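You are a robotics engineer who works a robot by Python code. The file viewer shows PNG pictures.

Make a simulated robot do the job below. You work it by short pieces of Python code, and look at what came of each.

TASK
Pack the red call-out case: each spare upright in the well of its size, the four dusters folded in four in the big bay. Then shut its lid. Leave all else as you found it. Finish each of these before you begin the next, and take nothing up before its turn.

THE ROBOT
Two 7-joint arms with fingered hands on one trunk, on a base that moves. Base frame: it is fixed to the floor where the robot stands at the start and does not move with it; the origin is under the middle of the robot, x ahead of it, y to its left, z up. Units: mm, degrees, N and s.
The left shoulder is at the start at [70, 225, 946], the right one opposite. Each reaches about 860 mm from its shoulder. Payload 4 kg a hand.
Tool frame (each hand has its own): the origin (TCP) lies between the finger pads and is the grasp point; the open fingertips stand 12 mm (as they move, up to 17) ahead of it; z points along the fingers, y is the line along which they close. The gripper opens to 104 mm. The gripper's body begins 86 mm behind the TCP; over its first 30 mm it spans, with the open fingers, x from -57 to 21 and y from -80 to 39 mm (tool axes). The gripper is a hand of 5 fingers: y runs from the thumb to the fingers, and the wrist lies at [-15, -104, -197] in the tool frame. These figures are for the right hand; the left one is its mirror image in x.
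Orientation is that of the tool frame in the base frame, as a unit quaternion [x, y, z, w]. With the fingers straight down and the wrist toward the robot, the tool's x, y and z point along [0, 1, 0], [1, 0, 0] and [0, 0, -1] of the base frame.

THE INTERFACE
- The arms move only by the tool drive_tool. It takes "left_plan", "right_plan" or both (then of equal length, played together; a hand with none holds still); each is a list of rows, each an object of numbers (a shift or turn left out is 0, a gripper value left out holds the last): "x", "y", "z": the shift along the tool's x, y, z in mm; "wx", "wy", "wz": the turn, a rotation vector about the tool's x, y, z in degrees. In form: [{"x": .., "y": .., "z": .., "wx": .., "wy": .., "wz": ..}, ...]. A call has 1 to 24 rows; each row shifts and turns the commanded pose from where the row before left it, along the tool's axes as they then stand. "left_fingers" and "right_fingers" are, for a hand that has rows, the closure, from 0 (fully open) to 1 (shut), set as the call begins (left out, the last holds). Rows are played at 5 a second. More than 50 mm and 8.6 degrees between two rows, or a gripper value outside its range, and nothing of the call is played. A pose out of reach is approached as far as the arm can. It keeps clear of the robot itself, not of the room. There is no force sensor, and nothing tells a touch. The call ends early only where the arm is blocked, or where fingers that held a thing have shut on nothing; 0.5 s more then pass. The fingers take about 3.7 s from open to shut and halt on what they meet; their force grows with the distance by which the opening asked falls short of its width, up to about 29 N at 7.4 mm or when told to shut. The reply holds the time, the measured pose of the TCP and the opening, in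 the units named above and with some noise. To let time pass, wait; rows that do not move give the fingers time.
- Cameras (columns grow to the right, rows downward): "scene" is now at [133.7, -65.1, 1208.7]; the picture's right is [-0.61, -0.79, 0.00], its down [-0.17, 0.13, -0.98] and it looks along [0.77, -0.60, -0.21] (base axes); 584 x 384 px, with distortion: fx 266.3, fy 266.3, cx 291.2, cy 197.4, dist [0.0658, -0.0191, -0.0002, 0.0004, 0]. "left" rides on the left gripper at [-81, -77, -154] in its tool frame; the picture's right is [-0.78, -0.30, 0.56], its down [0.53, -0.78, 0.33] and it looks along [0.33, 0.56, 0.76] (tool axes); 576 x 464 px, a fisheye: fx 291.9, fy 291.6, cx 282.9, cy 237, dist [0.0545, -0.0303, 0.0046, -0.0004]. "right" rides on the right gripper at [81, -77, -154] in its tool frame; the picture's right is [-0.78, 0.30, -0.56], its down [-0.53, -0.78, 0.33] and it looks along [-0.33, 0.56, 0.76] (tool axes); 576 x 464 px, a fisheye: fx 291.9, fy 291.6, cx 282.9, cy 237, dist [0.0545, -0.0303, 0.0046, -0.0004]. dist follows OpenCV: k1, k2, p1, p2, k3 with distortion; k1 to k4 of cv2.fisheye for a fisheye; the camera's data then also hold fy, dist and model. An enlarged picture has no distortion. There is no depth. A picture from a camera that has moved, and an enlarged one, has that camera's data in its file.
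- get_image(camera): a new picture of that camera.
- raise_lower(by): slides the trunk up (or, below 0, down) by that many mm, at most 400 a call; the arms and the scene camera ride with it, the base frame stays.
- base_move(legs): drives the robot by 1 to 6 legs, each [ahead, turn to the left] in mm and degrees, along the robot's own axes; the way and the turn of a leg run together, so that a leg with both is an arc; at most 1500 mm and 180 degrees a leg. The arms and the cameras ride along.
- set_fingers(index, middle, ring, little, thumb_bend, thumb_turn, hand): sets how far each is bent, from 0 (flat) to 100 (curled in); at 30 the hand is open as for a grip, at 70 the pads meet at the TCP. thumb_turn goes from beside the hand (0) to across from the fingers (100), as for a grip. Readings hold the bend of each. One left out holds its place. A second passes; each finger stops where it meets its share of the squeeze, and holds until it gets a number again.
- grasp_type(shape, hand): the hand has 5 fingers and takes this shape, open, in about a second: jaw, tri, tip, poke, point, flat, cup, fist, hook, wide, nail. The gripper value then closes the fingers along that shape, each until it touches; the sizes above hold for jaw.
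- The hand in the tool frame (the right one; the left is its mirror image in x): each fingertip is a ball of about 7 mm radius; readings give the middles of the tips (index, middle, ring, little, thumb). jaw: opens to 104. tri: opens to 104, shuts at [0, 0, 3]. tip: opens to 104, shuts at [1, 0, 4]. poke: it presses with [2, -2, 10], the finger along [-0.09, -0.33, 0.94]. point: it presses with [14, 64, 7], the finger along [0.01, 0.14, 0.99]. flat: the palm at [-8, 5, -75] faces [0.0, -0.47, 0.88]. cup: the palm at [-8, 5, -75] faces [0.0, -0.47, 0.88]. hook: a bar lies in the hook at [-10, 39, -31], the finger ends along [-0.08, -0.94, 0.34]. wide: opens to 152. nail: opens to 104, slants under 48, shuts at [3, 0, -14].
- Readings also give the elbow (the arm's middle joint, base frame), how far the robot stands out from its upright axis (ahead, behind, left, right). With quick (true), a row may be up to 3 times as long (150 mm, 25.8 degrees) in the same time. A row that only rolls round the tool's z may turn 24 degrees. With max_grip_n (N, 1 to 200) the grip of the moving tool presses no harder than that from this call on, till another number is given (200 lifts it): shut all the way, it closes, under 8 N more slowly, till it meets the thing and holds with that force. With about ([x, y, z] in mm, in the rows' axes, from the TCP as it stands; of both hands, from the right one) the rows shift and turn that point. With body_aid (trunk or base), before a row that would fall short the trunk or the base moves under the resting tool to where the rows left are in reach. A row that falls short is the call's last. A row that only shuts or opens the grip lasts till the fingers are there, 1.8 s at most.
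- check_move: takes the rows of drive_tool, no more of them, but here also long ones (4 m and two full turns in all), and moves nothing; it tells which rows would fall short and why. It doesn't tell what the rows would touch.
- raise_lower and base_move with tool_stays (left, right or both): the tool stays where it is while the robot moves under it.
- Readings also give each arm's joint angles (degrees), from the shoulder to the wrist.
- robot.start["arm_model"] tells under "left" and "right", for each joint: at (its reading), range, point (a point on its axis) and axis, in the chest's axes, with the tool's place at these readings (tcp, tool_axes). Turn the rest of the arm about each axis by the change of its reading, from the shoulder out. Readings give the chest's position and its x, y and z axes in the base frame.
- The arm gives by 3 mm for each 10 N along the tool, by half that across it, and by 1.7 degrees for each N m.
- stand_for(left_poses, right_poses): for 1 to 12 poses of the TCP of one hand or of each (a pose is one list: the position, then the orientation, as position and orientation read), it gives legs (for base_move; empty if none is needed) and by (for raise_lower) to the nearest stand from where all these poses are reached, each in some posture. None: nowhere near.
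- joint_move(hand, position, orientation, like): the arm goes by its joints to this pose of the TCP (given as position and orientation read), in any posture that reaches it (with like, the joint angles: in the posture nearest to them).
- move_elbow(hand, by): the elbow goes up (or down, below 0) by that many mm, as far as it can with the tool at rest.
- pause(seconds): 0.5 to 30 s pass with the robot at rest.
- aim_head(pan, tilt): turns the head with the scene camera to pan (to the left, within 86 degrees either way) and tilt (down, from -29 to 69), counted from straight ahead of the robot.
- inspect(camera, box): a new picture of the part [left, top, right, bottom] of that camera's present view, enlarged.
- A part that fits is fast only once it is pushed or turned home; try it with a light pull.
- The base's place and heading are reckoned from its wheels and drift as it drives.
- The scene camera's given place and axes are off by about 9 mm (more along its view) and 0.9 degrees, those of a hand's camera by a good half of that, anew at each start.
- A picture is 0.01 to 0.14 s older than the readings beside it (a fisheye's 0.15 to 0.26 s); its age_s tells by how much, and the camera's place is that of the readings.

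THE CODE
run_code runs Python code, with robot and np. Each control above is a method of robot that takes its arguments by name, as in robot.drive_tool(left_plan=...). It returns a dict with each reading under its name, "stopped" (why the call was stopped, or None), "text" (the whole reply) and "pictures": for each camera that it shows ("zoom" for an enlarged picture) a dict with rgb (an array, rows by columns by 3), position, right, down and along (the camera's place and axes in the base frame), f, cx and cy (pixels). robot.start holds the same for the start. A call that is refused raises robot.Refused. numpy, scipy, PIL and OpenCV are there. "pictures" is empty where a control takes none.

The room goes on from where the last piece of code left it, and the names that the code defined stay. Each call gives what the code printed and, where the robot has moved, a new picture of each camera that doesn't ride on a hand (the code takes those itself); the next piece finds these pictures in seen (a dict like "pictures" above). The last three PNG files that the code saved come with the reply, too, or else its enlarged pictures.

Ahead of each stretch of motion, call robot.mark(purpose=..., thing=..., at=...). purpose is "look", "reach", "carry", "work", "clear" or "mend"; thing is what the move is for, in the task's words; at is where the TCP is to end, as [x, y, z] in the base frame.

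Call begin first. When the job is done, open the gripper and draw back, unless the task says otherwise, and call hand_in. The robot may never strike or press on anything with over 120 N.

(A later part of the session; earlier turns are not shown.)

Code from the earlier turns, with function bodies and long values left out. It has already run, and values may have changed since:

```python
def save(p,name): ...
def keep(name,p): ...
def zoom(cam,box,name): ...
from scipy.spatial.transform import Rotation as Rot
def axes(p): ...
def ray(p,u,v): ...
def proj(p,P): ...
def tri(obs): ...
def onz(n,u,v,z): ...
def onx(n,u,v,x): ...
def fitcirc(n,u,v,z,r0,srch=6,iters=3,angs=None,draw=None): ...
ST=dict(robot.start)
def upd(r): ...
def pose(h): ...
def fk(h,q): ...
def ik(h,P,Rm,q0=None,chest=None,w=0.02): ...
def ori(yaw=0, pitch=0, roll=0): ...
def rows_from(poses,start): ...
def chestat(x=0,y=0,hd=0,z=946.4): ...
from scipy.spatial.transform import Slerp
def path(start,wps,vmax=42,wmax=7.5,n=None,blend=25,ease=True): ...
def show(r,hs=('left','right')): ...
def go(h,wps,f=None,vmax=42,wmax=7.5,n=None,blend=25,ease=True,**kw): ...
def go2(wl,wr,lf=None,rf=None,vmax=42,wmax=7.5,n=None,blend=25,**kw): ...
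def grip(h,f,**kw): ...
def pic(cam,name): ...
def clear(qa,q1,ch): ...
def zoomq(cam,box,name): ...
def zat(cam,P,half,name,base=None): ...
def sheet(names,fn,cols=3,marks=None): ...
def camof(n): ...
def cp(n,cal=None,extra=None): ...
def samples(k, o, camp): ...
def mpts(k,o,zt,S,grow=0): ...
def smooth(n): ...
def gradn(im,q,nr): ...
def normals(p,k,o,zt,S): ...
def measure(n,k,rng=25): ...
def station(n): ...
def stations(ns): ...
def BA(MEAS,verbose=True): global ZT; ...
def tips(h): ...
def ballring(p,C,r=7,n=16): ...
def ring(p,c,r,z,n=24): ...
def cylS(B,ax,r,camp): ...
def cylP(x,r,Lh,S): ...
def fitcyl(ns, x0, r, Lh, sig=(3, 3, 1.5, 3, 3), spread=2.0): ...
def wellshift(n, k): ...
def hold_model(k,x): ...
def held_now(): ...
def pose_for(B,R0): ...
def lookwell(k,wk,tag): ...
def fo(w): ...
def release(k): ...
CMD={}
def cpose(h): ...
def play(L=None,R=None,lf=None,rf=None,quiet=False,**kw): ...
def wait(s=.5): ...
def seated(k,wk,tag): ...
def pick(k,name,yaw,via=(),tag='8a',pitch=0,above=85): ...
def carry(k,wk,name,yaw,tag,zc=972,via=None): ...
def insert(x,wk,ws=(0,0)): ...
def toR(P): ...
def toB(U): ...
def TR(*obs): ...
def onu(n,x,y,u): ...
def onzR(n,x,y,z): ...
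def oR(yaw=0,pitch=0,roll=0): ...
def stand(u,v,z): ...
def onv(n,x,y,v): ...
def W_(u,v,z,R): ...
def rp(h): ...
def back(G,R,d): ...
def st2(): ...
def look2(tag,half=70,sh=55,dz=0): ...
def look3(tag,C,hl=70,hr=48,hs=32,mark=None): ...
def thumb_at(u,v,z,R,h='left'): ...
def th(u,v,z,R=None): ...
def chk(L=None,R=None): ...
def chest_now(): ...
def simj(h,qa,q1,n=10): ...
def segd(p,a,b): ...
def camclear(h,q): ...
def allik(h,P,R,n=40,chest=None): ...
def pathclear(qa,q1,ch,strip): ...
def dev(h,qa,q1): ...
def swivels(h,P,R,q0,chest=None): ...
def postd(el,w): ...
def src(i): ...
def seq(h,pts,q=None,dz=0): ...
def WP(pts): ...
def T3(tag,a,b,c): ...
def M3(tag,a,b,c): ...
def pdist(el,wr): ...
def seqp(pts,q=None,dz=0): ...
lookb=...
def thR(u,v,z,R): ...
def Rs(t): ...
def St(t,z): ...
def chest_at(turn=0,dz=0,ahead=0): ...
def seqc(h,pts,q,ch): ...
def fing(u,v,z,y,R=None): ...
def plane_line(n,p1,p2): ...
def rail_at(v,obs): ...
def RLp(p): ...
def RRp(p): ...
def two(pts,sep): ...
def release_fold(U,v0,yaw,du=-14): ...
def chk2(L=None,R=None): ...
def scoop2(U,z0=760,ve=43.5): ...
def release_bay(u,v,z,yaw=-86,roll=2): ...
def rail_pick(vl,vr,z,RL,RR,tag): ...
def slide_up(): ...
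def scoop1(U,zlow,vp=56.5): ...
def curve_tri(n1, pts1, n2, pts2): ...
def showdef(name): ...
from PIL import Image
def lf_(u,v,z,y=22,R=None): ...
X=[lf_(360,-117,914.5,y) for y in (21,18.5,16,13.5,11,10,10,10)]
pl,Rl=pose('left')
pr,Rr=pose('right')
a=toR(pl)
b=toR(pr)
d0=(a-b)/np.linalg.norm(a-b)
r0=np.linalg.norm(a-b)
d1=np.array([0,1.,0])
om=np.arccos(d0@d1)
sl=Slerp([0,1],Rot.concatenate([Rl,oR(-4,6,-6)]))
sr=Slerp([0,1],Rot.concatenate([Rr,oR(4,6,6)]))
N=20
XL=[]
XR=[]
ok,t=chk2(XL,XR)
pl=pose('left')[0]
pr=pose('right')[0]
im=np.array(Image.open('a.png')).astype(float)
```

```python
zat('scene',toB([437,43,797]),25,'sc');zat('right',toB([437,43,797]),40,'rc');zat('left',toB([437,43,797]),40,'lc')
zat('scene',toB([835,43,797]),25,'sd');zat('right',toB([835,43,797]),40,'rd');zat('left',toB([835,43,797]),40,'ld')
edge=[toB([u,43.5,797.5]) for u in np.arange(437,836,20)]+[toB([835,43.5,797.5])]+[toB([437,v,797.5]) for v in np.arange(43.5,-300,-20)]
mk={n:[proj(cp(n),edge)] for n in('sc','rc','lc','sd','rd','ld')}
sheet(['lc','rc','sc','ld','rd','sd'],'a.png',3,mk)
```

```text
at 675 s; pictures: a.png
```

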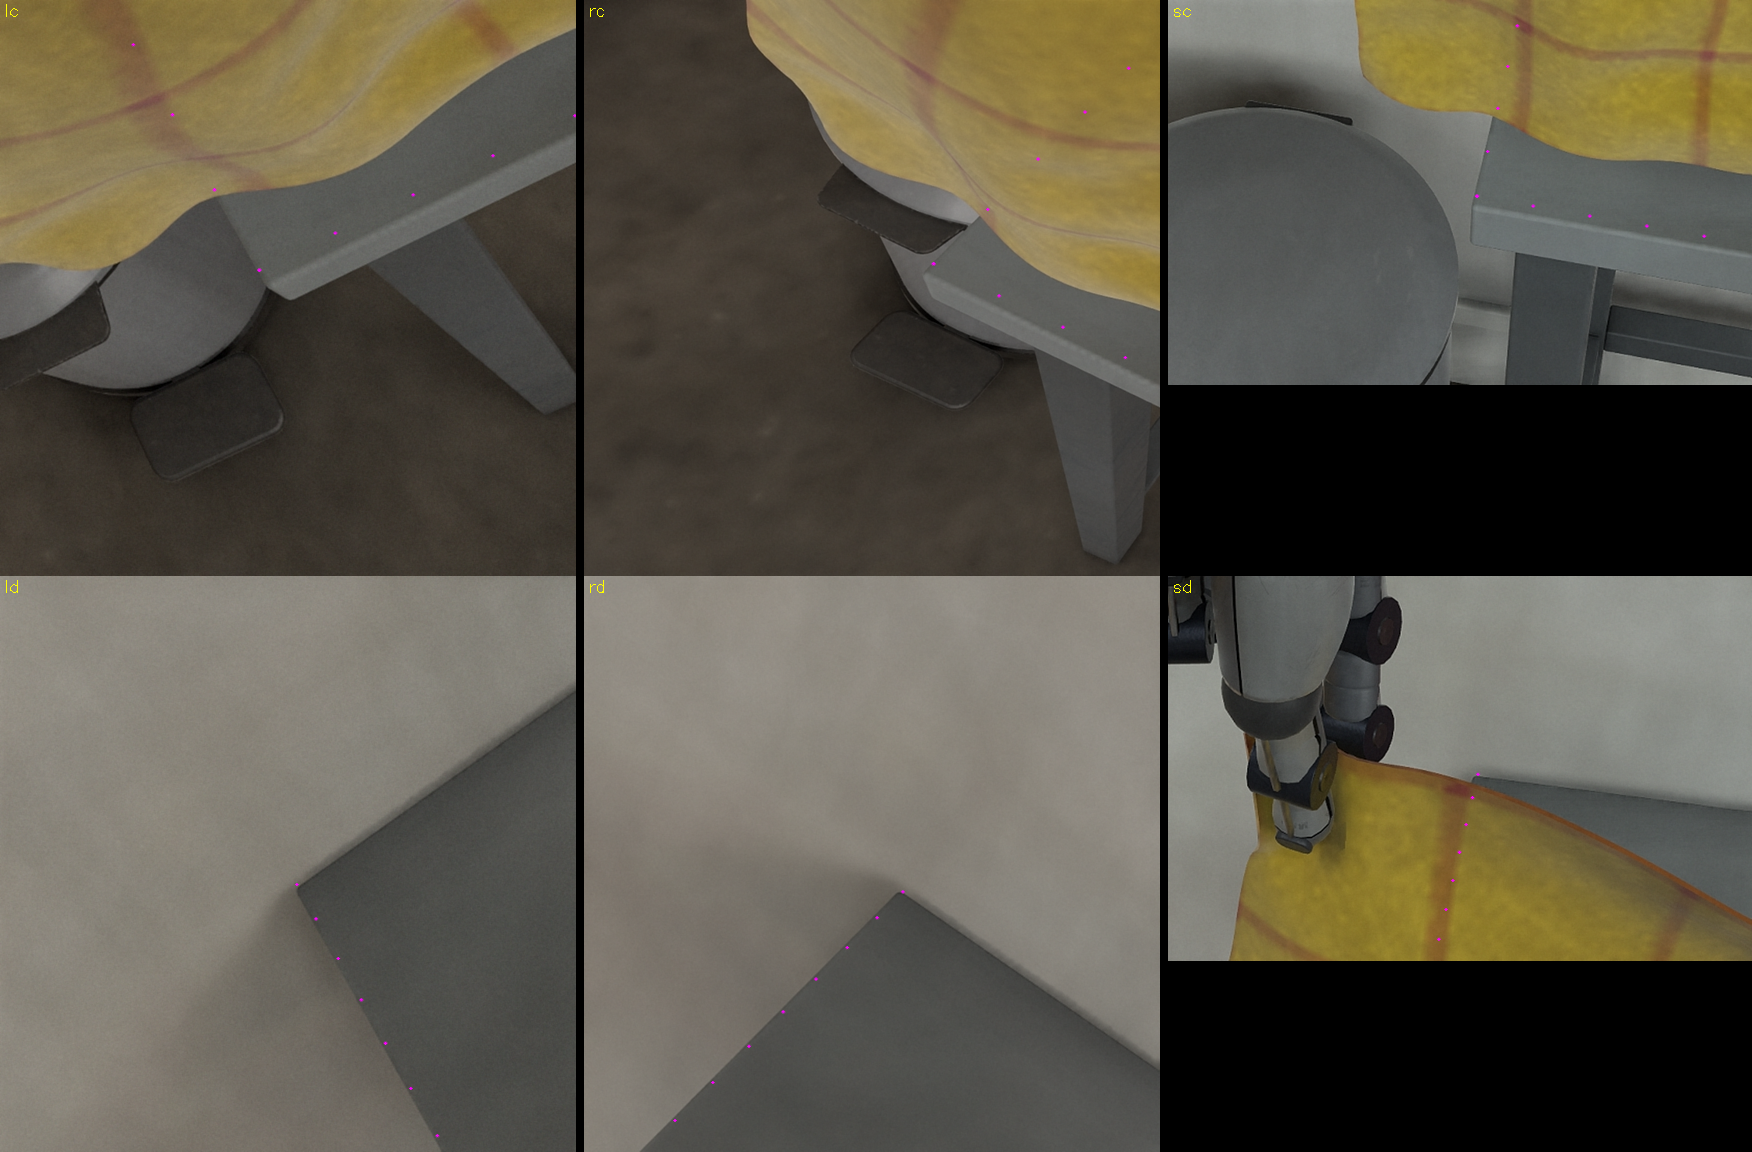

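```python
def twoY(pts,vl=65,sep=204,rl=-6,rr=34):
    return [W_(u,vl,z,oR(-2,p,rl)) for u,z,p in pts],[W_(u,vl-sep,z,oR(2,p,rr)) for u,z,p in pts]
A=[(478,1052,5),(500,1026,3),(535,1000,1),(575,962,0),(606,925,2),(616,902,6)]
Bp=[(590,902,12),(555,892,19),(525,868,25),(508,842,29),(502,823,30)]
wl,wr=twoY(A); ll,lr=twoY(Bp)
seq('left',wl+ll);seq('right',wr+lr)
XL=path(pose('left'),wl,vmax=14,wmax=5);XR=path(pose('right'),wr,vmax=14,wmax=5)
print(len(XL),len(XR))
XL=path(pose('left'),wl[:1],n=6,ease=False)+path(wl[0],wl[1:],vmax=14,wmax=5,ease=False); XR=path(pose('right'),wr[:1],n=6,ease=False)+path(wr[0],wr[1:],n=len(XL)-6,vmax=14,wmax=5,ease=False)
ok,t=chk2(XL,XR);print(len(XL),ok,t)
if ok:
    robot.mark(purpose='work',thing='yellow duster',at=wl[-1][0].round().tolist())
    play(L=XL,R=XR); wait(.5); st2(); lookb('11',toB([550,-42,830]),hl=170,hr=170,hs=55,g=.8)
```

```text
[ 478.   65. 1052.] q [ 70.  16. -54.  97.  41. -89.  49.] e 0.0 el [ 196.  321. 1085.] wr [ 358.  104. 1237.]
[ 500.   65. 1026.] q [ 69.  14. -55.  90.  41. -86.  46.] e 0.0 el [ 198.  311. 1080.] wr [ 387.  104. 1215.]
[ 535.   65. 1000.] q [ 70.  11. -56.  78.  41. -80.  41.] e 0.0 el [ 207.  291. 1082.] wr [ 428.  104. 1193.]
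[575.  65. 962.] q [ 70.   6. -57.  63.  41. -72.  35.] e 0.0 el [ 216.  263. 1082.] wr [ 472.  104. 1157.]
[606.  65. 925.] q [ 69.   2. -58.  52.  40. -62.  32.] e 0.0 el [ 220.  240. 1078.] wr [ 496.  104. 1116.]
[616.  65. 902.] q [ 66.   2. -59.  51.  36. -56.  34.] e 0.0 el [ 214.  239. 1063.] wr [ 493.  104. 1085.]
[590.  65. 902.] q [ 60.   8. -60.  68.  27. -57.  43.] e 0.0 el [ 191.  272. 1031.] wr [ 448.  103. 1071.]
[555.  65. 892.] q [ 52.  14. -59.  82.  14. -57.  51.] e 0.0 el [157. 297. 994.] wr [ 393.  102. 1042.]
[525.  65. 868.] q [ 44.  17. -60.  90.   1. -54.  58.] e 0.0 el [121. 308. 961.] wr [ 348.  100. 1000.]
[508.  65. 842.] q [ 38.  18. -59.  92. -10. -50.  63.] e 0.0 el [ 93. 308. 938.] wr [322.  99. 962.]
[502.  65. 823.] q [ 35.  18. -59.  91. -14. -47.  66.] e 0.0 el [ 82. 305. 929.] wr [314.  99. 939.]
[ 478. -139. 1052.] q [ 46.  58. -33. 120.  57. -68.  71.] e 0.0 el [ 204. -496. 1071.] wr [ 361. -260. 1199.]
[ 500. -139. 1026.] q [ 46.  56. -35. 114.  57. -65.  66.] e 0.0 el [ 208. -487. 1061.] wr [ 390. -262. 1176.]
[ 535. -139. 1000.] q [ 47.  52. -37. 104.  59. -62.  58.] e 0.0 el [ 221. -469. 1051.] wr [ 431. -264. 1154.]
[ 575. -139.  962.] q [ 48.  47. -39.  92.  61. -58.  50.] e 0.0 el [ 234. -446. 1039.] wr [ 475. -265. 1117.]
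[ 606. -139.  925.] q [ 47.  43. -40.  83.  59. -52.  46.] e 0.0 el [ 240. -427. 1026.] wr [ 499. -263. 1077.]
[ 616. -139.  902.] q [ 44.  42. -40.  82.  53. -46.  48.] e 0.0 el [ 234. -423. 1013.] wr [ 496. -259. 1047.]
[ 590. -139.  902.] q [ 36.  43. -36.  93.  39. -45.  59.] e 0.0 el [ 205. -437.  993.] wr [ 451. -252. 1035.]
[ 555. -139.  892.] q [ 23.  42. -29. 104.  21. -44.  69.] e 0.0 el [ 162. -441.  960.] wr [ 396. -242. 1010.]
[ 525. -139.  868.] q [ 11.  37. -23. 109.   5. -41.  74.] e 0.0 el [ 114. -429.  925.] wr [ 350. -233.  971.]
[ 508. -139.  842.] q [  4.  31. -20. 109.  -6. -37.  76.] e 0.0 el [  76. -411.  901.] wr [ 324. -226.  935.]
[ 502. -139.  823.] q [  1.  28. -19. 107. -11. -33.  77.] e 0.0 el [  61. -400.  893.] wr [ 316. -224.  913.]
18 22
21 True every row is in reach

left [600.2, 149.8, 902.4] w 0.0 q [66.5, 1.9, -59.5, 51.5, 36.3, -56.0, 34.1] el [178.0, 268.0, 1064.0]
right [629.9, -52.7, 901.6] w 0.0 q [44.1, 41.7, -40.6, 82.2, 52.4, -45.7, 48.1] el [290.1, -386.0, 1014.0]
left [615.1  64.7 902. ] w 0.0 [[-9.7, 2.7, 4.0], [8.5, 5.2, 4.6], [0.8, -5.7, 3.9]]
right [ 616.3 -139.5  902.1] w 0.0 [[8.7, 1.4, 4.0], [-7.6, 3.0, 2.9], [-1.1, -8.1, 4.0]]
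at 680 s; pictures: scene, a.png
```

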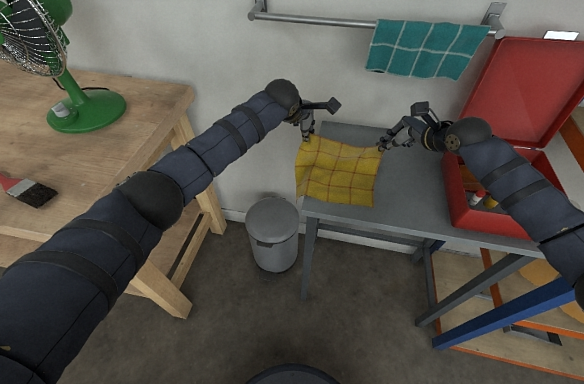

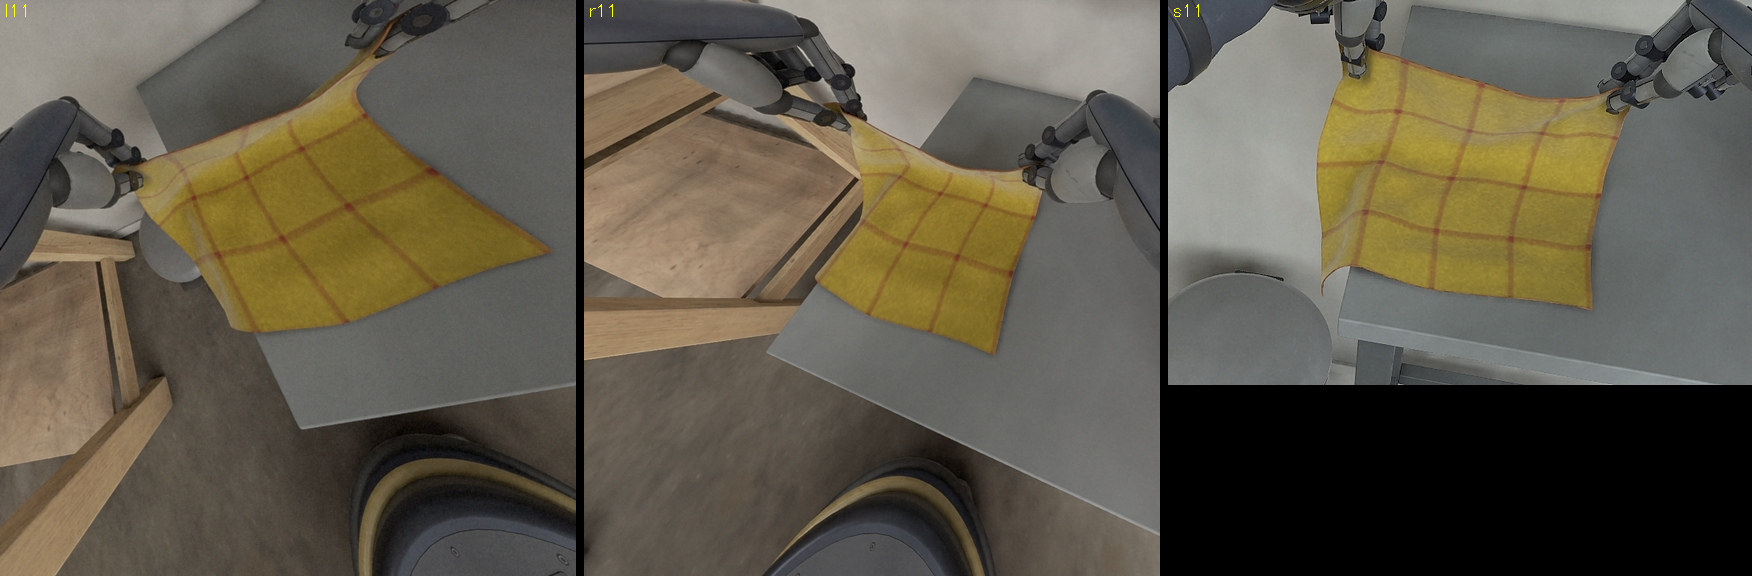

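```python
print('D',M3('11',(549,252),(994-584,353),(1591-1168,309)))
print('hem s3',M3('11',(436,287),(931-584,331),(1510-1168,296)))
print('hem s2',M3('11',(347,322),(868-584,315),(1432-1168,289)))
print('hem s1',M3('11',(258,331),(820-584,282),(1358-1168,267)))
print('right edge r1',M3('11',(434,171),(1011-584,272),(1588-1168,246)),'r2',M3('11',(364,113),(1034-584,216),(1599-1168,195)))
print('col s3 r1',M3('11',(348,207),(957-584,257),(1510-1168,238)),'r2',M3('11',(301,148),None,(1524-1168,187)))
print('col s1 r1',M3('11',(217,256),None,(1365-1168,212)),'r2',M3('11',(193,198),None,(1381-1168,161)))
print('top s1',M3('11',(168,157),None,(1404-1168,63)),'s2',M3('11',(248,131),None,(1481-1168,87)))
print('C',onv('s11',1322-1168,294,60))
```

```text
D ([482.0, -144.0, 798.0], [0.6, 0.7, 0.3])
hem s3 ([480.0, -83.0, 799.0], [0.5, 0.5, 0.5])
hem s2 ([475.0, -22.0, 799.0], [0.5, 0.8, 0.5])
hem s1 ([483.0, 39.0, 801.0], [0.3, 1.2, 1.3])
right edge r1 ([541.0, -140.0, 804.0], [1.2, 1.3, 0.8]) r2 ([604.0, -148.0, 800.0], [1.0, 0.8, 1.0])
col s3 r1 ([539.0, -78.0, 800.0], [0.3, 0.3, 0.3]) r2 ([600.0, -85.0, 799.0], [0.4, 0.4])
col s1 r1 ([540.0, 43.0, 802.0], [0.3, 0.3]) r2 ([601.0, 39.0, 803.0], [0.0, 0.0])
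top s1 ([607.0, 28.0, 907.0], [0.9, 0.9]) s2 ([595.0, -33.0, 904.0], [0.3, 0.3])
C [447.   60.  805.1]
at 680 s; pictures: none, as the robot has not moved
```

```python
def twoV(pts,sep=205,rl=-6,rr=34):
    return [W_(u,vl,z,oR(-2,p,rl)) for u,vl,z,p in pts],[W_(u,vl-sep,z,oR(2,p,rr)) for u,vl,z,p in pts]
up=[(580,60,958,2),(535,50,1000,1),(500,44,1028,3),(492,44,1036,3)]
dn=[(502,44,1024,3),(535,44,1000,1),(575,44,962,0),(606,44,925,2),(616,44,902,6)]
ul,ur=twoV(up); dl,dr=twoV(dn)
XL=path(pose('left'),ul,vmax=22);XR=path(pose('right'),ur,n=len(XL),vmax=22)
YL=path(ul[-1],dl,vmax=15);YR=path(ur[-1],dr,n=len(YL),vmax=15)
print(len(XL),len(YL))
robot.mark(purpose='mend',thing='yellow duster',at=dl[-1][0].round().tolist())
play(L=XL+YL,R=XR+YR); wait(.5); st2(); lookb('12',toB([550,-55,830]),hl=170,hr=170,hs=55,g=.8)
```

```text
10 14
left [604.1, 128.8, 901.5] w 0.0 q [66.5, -1.1, -59.1, 49.6, 34.0, -56.1, 35.1] el [184.0, 252.0, 1064.0]
right [632.7, -74.2, 902.2] w 0.0 q [43.6, 44.4, -40.1, 81.8, 57.1, -44.3, 44.6] el [286.0, -401.0, 1019.0]
left [615.8  43.6 901.9] w 0.0 [[-9.7, 2.7, 4.0], [8.5, 5.2, 4.6], [0.8, -5.7, 3.9]]
right [ 616.2 -161.7  902.1] w 0.0 [[8.7, 1.4, 4.0], [-7.6, 3.0, 2.9], [-1.1, -8.1, 4.0]]
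at 687 s; pictures: scene, a.png
```

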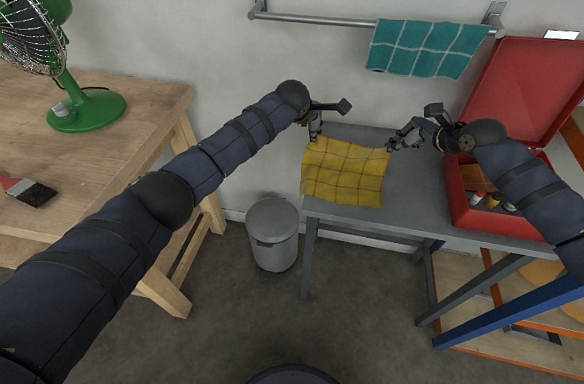

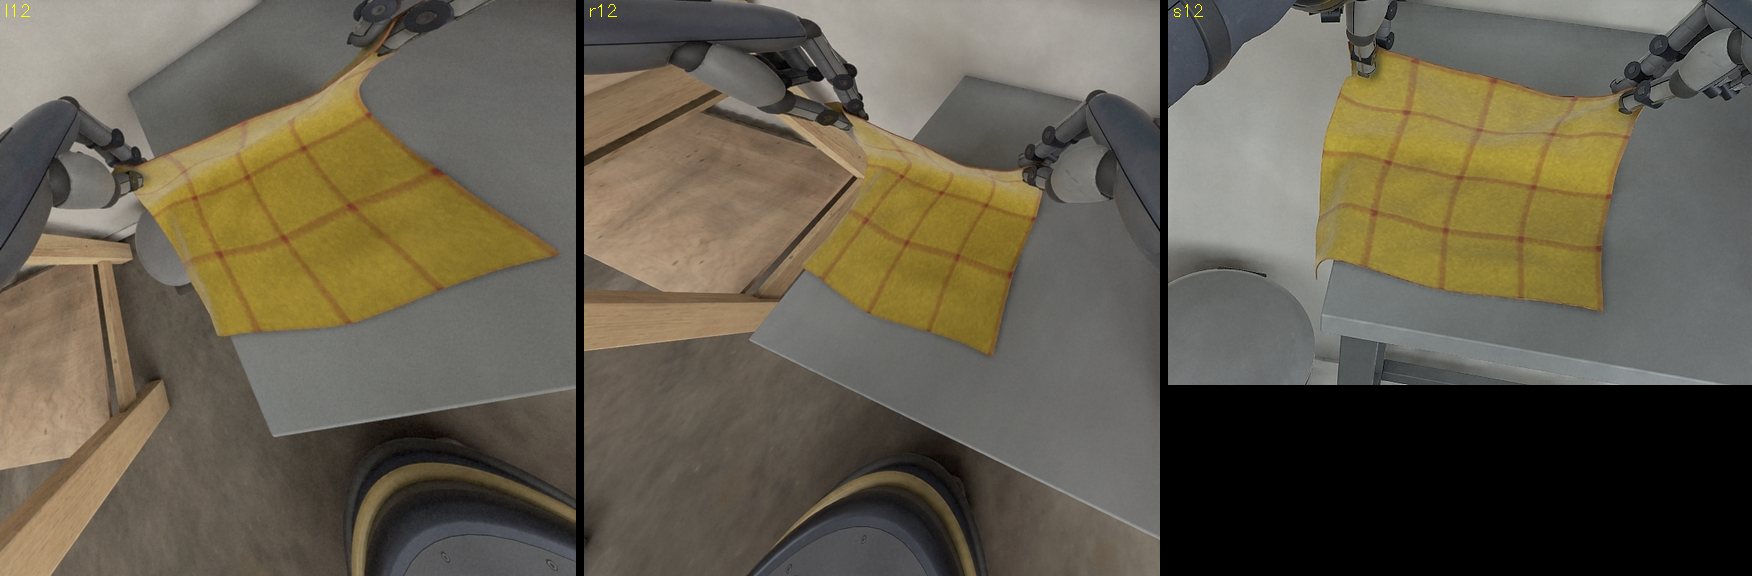

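```python
print('D',M3('12',(558,255),(991-584,354),(1602-1168,311)),'s2',M3('12',(350,323),(868-584,313),(1442-1168,289)),'s1',M3('12',(260,332),(821-584,281),(1367-1168,266)))
Bp=[(590,46,903,12),(555,50,893,19),(526,53,870,25),(508,55,843,29),(501,55,822,31)]
ll,lr=twoV(Bp)
XL=path(pose('left'),ll,vmax=13,wmax=4);XR=path(pose('right'),lr,n=len(XL),vmax=13,wmax=4)
robot.mark(purpose='work',thing='yellow duster',at=ll[-1][0].round().tolist())
play(L=XL,R=XR); wait(.5); st2(); lookb('13',toB([535,-50,810]),hl=150,hr=150,hs=48,g=.8)
```

```text
D ([480.0, -165.0, 799.0], [0.7, 1.2, 0.6]) s2 ([475.0, -43.0, 800.0], [0.7, 0.9, 0.5]) s1 ([483.0, 18.0, 802.0], [0.2, 0.4, 0.6])
left [489.0, 124.5, 822.2] w 0.0 q [36.8, 17.8, -63.5, 90.1, -16.6, -47.8, 70.6] el [46.0, 316.0, 935.0]
right [516.4, -79.5, 822.1] w 0.0 q [0.7, 32.3, -20.8, 107.0, -14.5, -32.6, 83.9] el [120.0, -406.0, 903.0]
left [501.5  55.4 822.1] w 0.0 [[-9.3, 2.3, 4.6], [8.5, 5.2, 4.6], [0.8, -7.3, 3.9]]
right [ 500.4 -150.   822.5] w 0.0 [[8.7, 1.4, 4.0], [-7.6, 3.0, 2.9], [-1.1, -8.1, 4.0]]
at 690 s; pictures: scene, a.png
```

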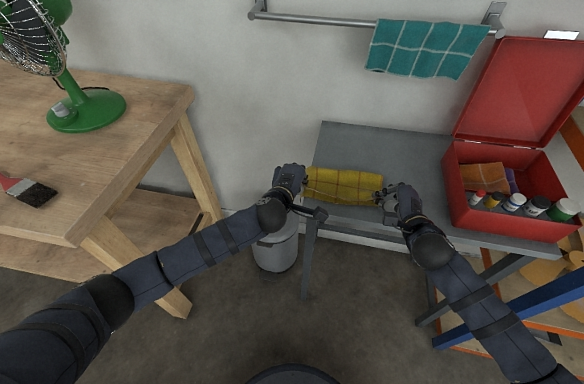

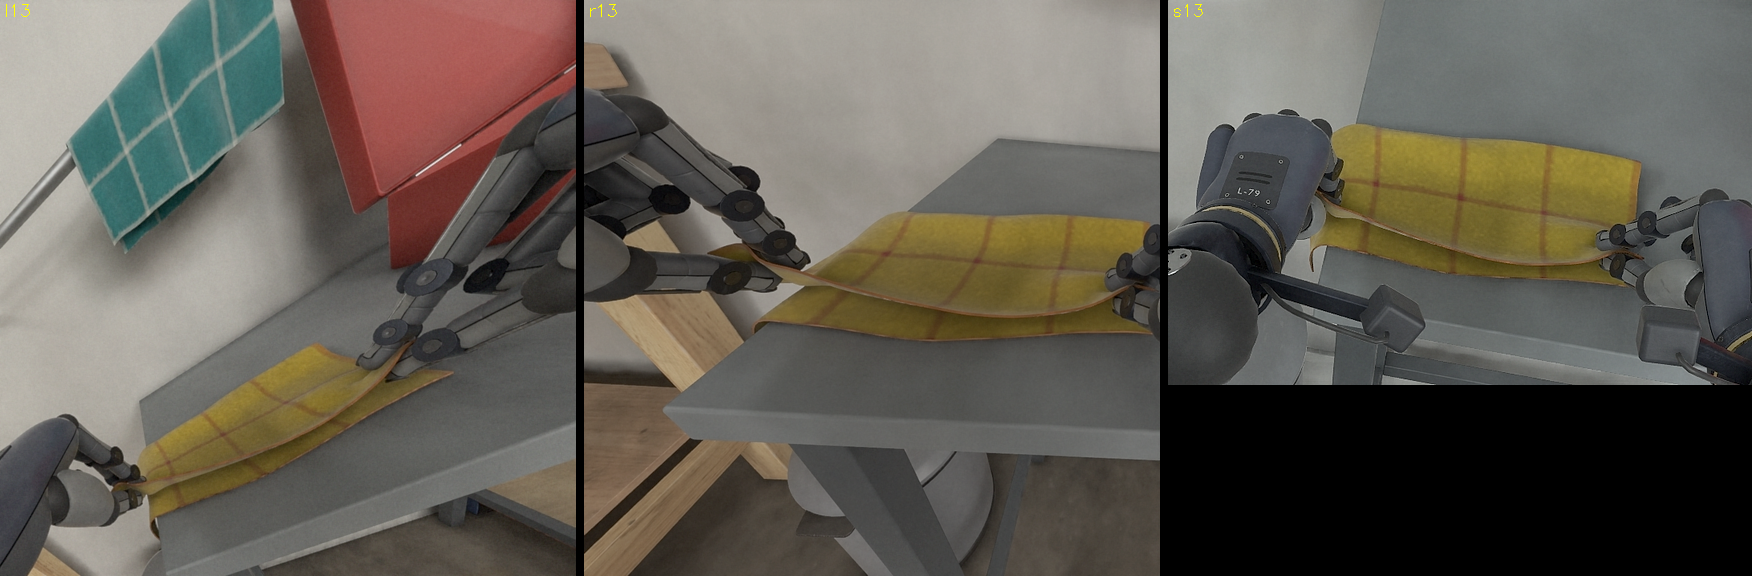

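```python
zat('left',toB([510,-70,810]),95,'l14');zat('right',toB([510,-40,810]),110,'r14');zat('scene',toB([520,-60,810]),34,'s14')
sheet(['l14','r14','s14'],'a.png',3)
print('top r3 crossings',M3('13',(222,434),(972-584,264),(1462-1168,199)),M3('13',(294,403),(1064-584,269),(1545-1168,212)),M3('13',(165,466),(886-584,255),(1376-1168,183)))
print('crease',M3('13',(207,414),(991-584,219),(1464-1168,141)),M3('13',(256,381),(1072-584,218),(1550-1168,147)),M3('13',(317,345),None,(1638-1168,161)))
print('top hem s2,s3',M3('13',(241,456),(944-584,306),(1457-1168,250)),M3('13',(325,415),(1052-584,314),(1541-1168,264)))
print('bottom s2,s3,D',M3('13',(263,474),(934-584,338),(1454-1168,274)),M3('13',None,(1050-584,334),(1539-1168,279)),onzR('l13',452,372,799))
```

```text
top r3 crossings ([536.0, -42.0, 805.0], [1.3, 1.0, 0.9]) ([536.0, -103.0, 803.0], [3.2, 1.5, 2.4]) ([543.0, 22.0, 799.0], [2.4, 0.9, 1.9])
crease ([583.0, -40.0, 812.0], [4.2, 1.4, 3.1]) ([589.0, -101.0, 814.0], [3.2, 1.0, 2.3]) ([587.0, -163.0, 815.0], [2.0, 2.0])
top hem s2,s3 ([494.0, -42.0, 804.0], [3.3, 1.1, 3.7]) ([494.0, -103.0, 804.0], [2.8, 1.5, 3.3])
bottom s2,s3,D ([476.0, -45.0, 798.0], [0.6, 1.3, 1.9]) ([489.0, -103.0, 791.0], [1.7, 1.7]) [ 488.8 -167.6  799. ]
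at 690 s; pictures: a.png
```

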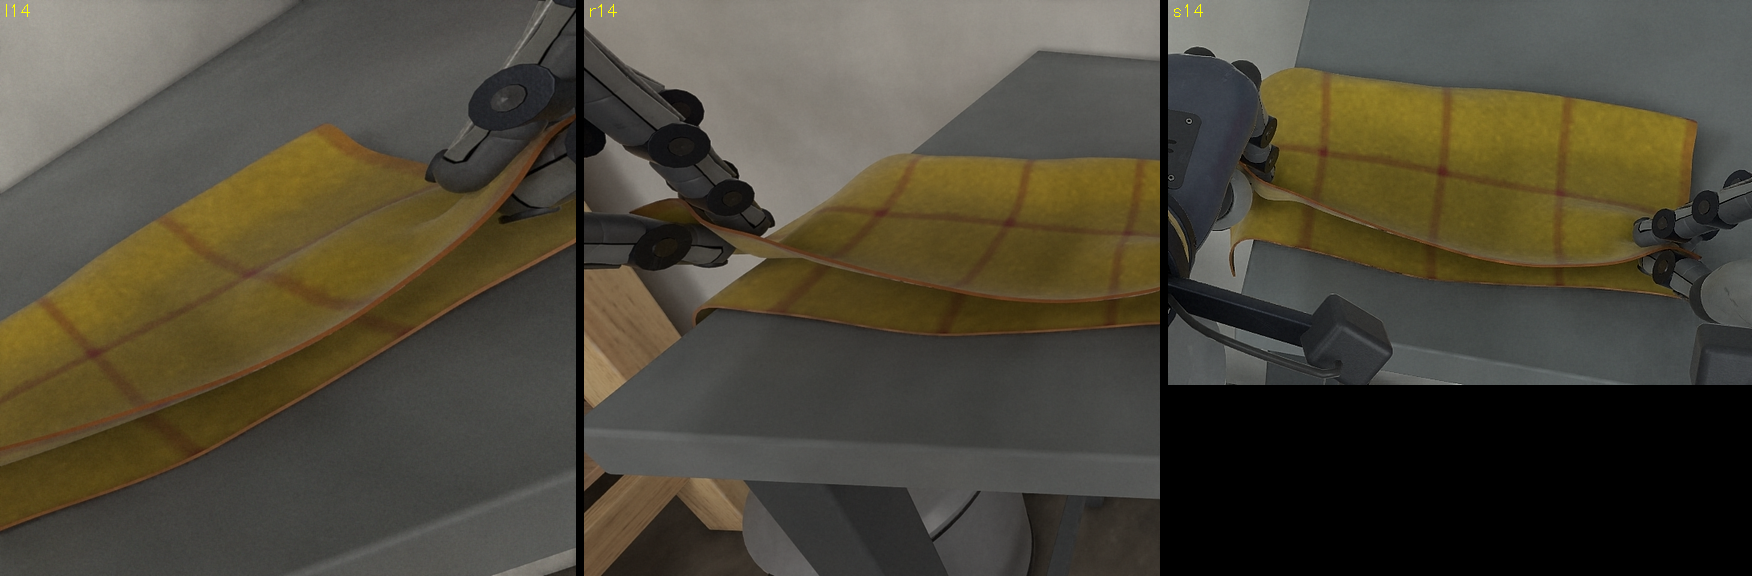

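```python
rl=WP([(u,v,z,-2,p,-6) for u,v,z,p in[(500,55,823,31),(498,56,824,31),(495,58,824,31),(491,62,824,31),(486,68,824,31),(480,76,825,31),(473,86,827,31)]])
rr=WP([(u,v,z,2,p,34) for u,v,z,p in[(499,-150.5,824,31),(497,-152,826,31),(494,-154,827,31),(490,-158,827,31),(485,-163,828,31),(479,-169,829,31),(472,-177,833,30)]])
wl=WP([(440,110,836,-20,34,-4),(320,105,836,-70,42)]); wr=WP([(450,-200,875,12,24,26),(380,-261,960,57,5,5)])
XL=rl+path(rl[-1],wl,vmax=30,wmax=8);XR=rr+path(rr[-1],wr,n=len(XL)-7,vmax=30,wmax=8)
print(len(XL),len(XR))
ql=seq('left',XL[6::3]+XL[-1:]);qr=seq('right',XR[6::3]+XR[-1:])
ok,t=chk2(XL,XR);print(ok,t)
ch=chest_at(ahead=215)
print('after base move');seqc('left',[(530,150,836,-70,42),th(538,64,742)],ql,ch);seqc('right',[(590,-216,960,57,5,5),(570,-90,940,76,-18),(542,50,900,87,-48),fing(540,90,762,37)],qr,ch)
```

```text
17 17
[473.  86. 827.] q [ 34.  25. -63.  98. -16. -49.  71.] e 0.0 el [ 63. 339. 937.] wr [283. 120. 940.]
[435. 108. 835.] q [ 38.  40. -69. 104.  -9. -26.  68.] e 0.0 el [ 37. 413. 983.] wr [260. 202. 938.]
[380. 108. 836.] q [ 43.  50. -77. 102. -10.   4.  68.] e 0.0 el [  19.  450. 1022.] wr [249. 266. 925.]
[327. 105. 836.] q [ 47.  52. -82.  96. -15.  31.  67.] e 0.0 el [  21.  459. 1039.] wr [260. 304. 914.]
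[320. 105. 836.] q [ 48.  52. -82.  95. -16.  35.  66.] e 0.0 el [  23.  459. 1040.] wr [262. 307. 913.]
[ 472. -177.  833.] q [ -6.  38. -17. 114. -12. -33.  85.] e 0.0 el [  39. -451.  920.] wr [ 286. -262.  923.]
[ 444. -205.  882.] q [  2.  68. -26. 121.  15. -29.  77.] e 0.0 el [  91. -548. 1054.] wr [ 297. -320. 1005.]
[ 413. -232.  920.] q [ 10.  84. -29. 122.  70. -24.  22.] e 0.1 el [  98. -572. 1145.] wr [ 317. -363. 1073.]
[ 384. -257.  955.] q [ 15.  87. -22. 120. 101. -44. -17.] e 0.0 el [  97. -574. 1167.] wr [ 338. -379. 1137.]
[ 380. -261.  960.] q [ 16.  87. -22. 119. 103. -48. -20.] e 0.0 el [  98. -574. 1166.] wr [ 340. -380. 1145.]
True every row is in reach

after base move
[530. 150. 836.] q [ 48.  52. -82.  95. -16.  35.  66.] e 0.0 el [ 233.  503. 1040.] wr [472. 352. 913.] post 
[538.  57. 783.] q [ 40.  10. -75.  30.  -6.  95.  49.] e 0.1 el [324. 309. 937.] wr [553. 274. 729.] post 
[ 590. -216.  960.] q [ 16.  87. -22. 119. 103. -48. -20.] e 0.0 el [ 309. -529. 1166.] wr [ 550. -335. 1145.] post 102
[570. -90. 940.] q [ 53.  47. -49. 117.  75. -92.  -6.] e 0.0 el [ 456. -398. 1056.] wr [ 575. -131. 1160.] post 211
[542.  50. 900.] q [  66.    8.  -73.   88.   65. -112.   -2.] e 0.0 el [ 518. -177. 1057.] wr [ 561.  126. 1110.] post 391
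[540.  77. 797.] q [  61.   -8.  -86.   58.   57. -108.  -11.] e 0.0 el [ 481.  -88. 1032.] wr [555. 209. 977.] post 447
at 690 s; pictures: scene
```

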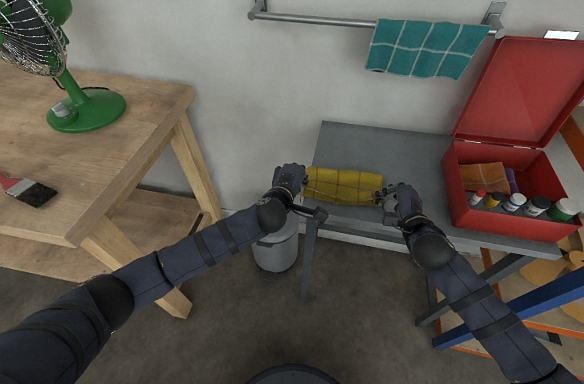

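```python
robot.mark(purpose='clear',thing='yellow duster',at=wr[-1][0].round().tolist())
play(L=XL,R=XR,lf=fo(28),rf=fo(28)); wait(.5); st2(); lookb('15',toB([535,-40,800]),hl=130,hr=130,hs=48,g=.8)
```

```text
left [302.4, 148.0, 835.4] w 28.1 q [49.8, 51.7, -85.2, 95.2, -12.3, 34.3, 63.4] el [-37.0, 459.0, 1045.0]
right [411.4, -205.3, 960.7] w 29.4 q [34.4, 88.3, -41.1, 119.7, 103.4, -45.9, -20.1] el [178.0, -555.0, 1176.0]
left [320.1 104.6 835.5] w 28.1 [[-9.5, 21.9, 4.5], [9.4, 20.1, 3.6], [0.5, -23.1, 2.8]]
right [ 378.8 -260.5  960.5] w 29.4 [[8.7, 21.6, 4.6], [-7.9, 21.0, 4.4], [-0.6, -23.1, 2.3]]
at 695 s; pictures: scene, a.png
```

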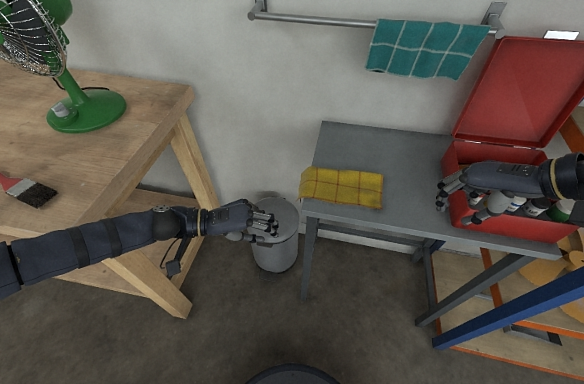

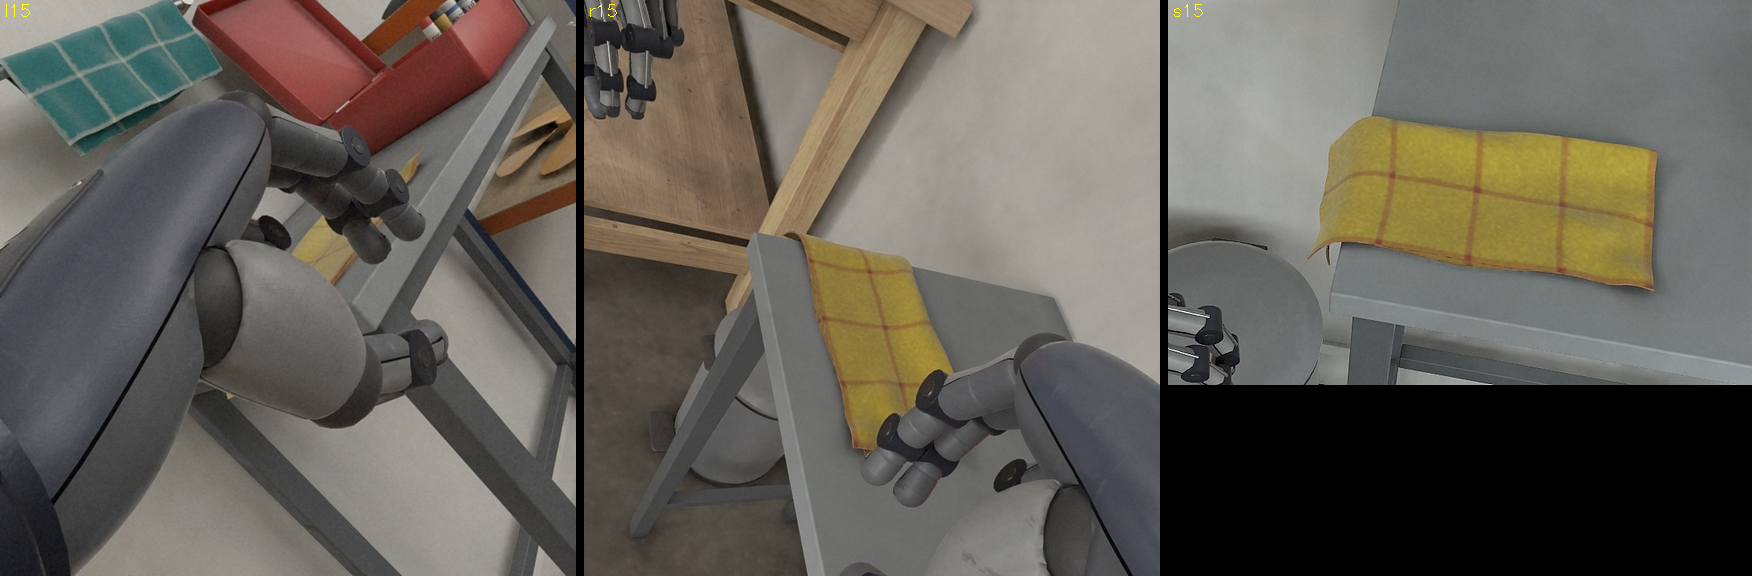

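```python
robot.mark(purpose='reach',thing='yellow duster',at=toB([535,57,805]).round().tolist())
r=upd(robot.base_move(legs=[[215,0]])); CMD.clear(); show(r); print(r['text'][:300]); st2(); print(toR(ST['chest position']))
r=upd(robot.aim_head(pan=-12,tilt=45))
zat('scene',toB([437,43,797]),25,'sc');zat('right',toB([437,43,797]),40,'rc');zat('left',toB([437,43,797]),40,'lc')
zat('scene',toB([835,43,797]),25,'sd');zat('right',toB([835,43,797]),40,'rd');zat('left',toB([835,43,797]),40,'ld')
mk={n:[proj(cp(n),edge)] for n in('sc','rc','lc','sd','rd','ld')}
sheet(['lc','rc','sc','ld','rd','sd'],'b.png',3,mk)
lookb('16',toB([535,20,800]),hl=100,hr=100,hs=48,g=.8)
```

```text
left [504.5, 221.1, 835.0] w 28.1 q [49.8, 51.7, -85.2, 95.2, -12.3, 34.2, 63.4] el [164.0, 531.0, 1045.0]
right [613.6, -132.2, 960.0] w 29.4 q [34.4, 88.3, -41.1, 119.7, 103.4, -45.8, -20.0] el [379.0, -482.0, 1176.0]
t: 697.0
left_position: [504.5, 221.1, 835.0]
left_orientation: [0.905, 0.227, 0.087, 0.349]
left_grip_width: 28.1
left_shape: tri
left_bend: [58.0, 59.0, 95.0, 96.0, 59.0, 100.0]
left_fingertips: [[-9.5, 21.9, 4.5], [9.4, 20.1, 3.6], [25.0, -7.3, -55.1], [36.2, -8.7, -61.8], [0.5, -23.1, 2.8]]
left
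left [530.4 148.7 835. ] w 28.1 [[-9.5, 21.9, 4.5], [9.4, 20.1, 3.6], [0.5, -23.1, 2.8]]
right [ 589.2 -216.3  960. ] w 29.4 [[8.7, 21.6, 4.6], [-7.9, 21.0, 4.4], [-0.6, -23.1, 2.3]]
[ 101.27   -7.27 1186.1 ]
at 698 s; pictures: scene, b.png, a.png
```

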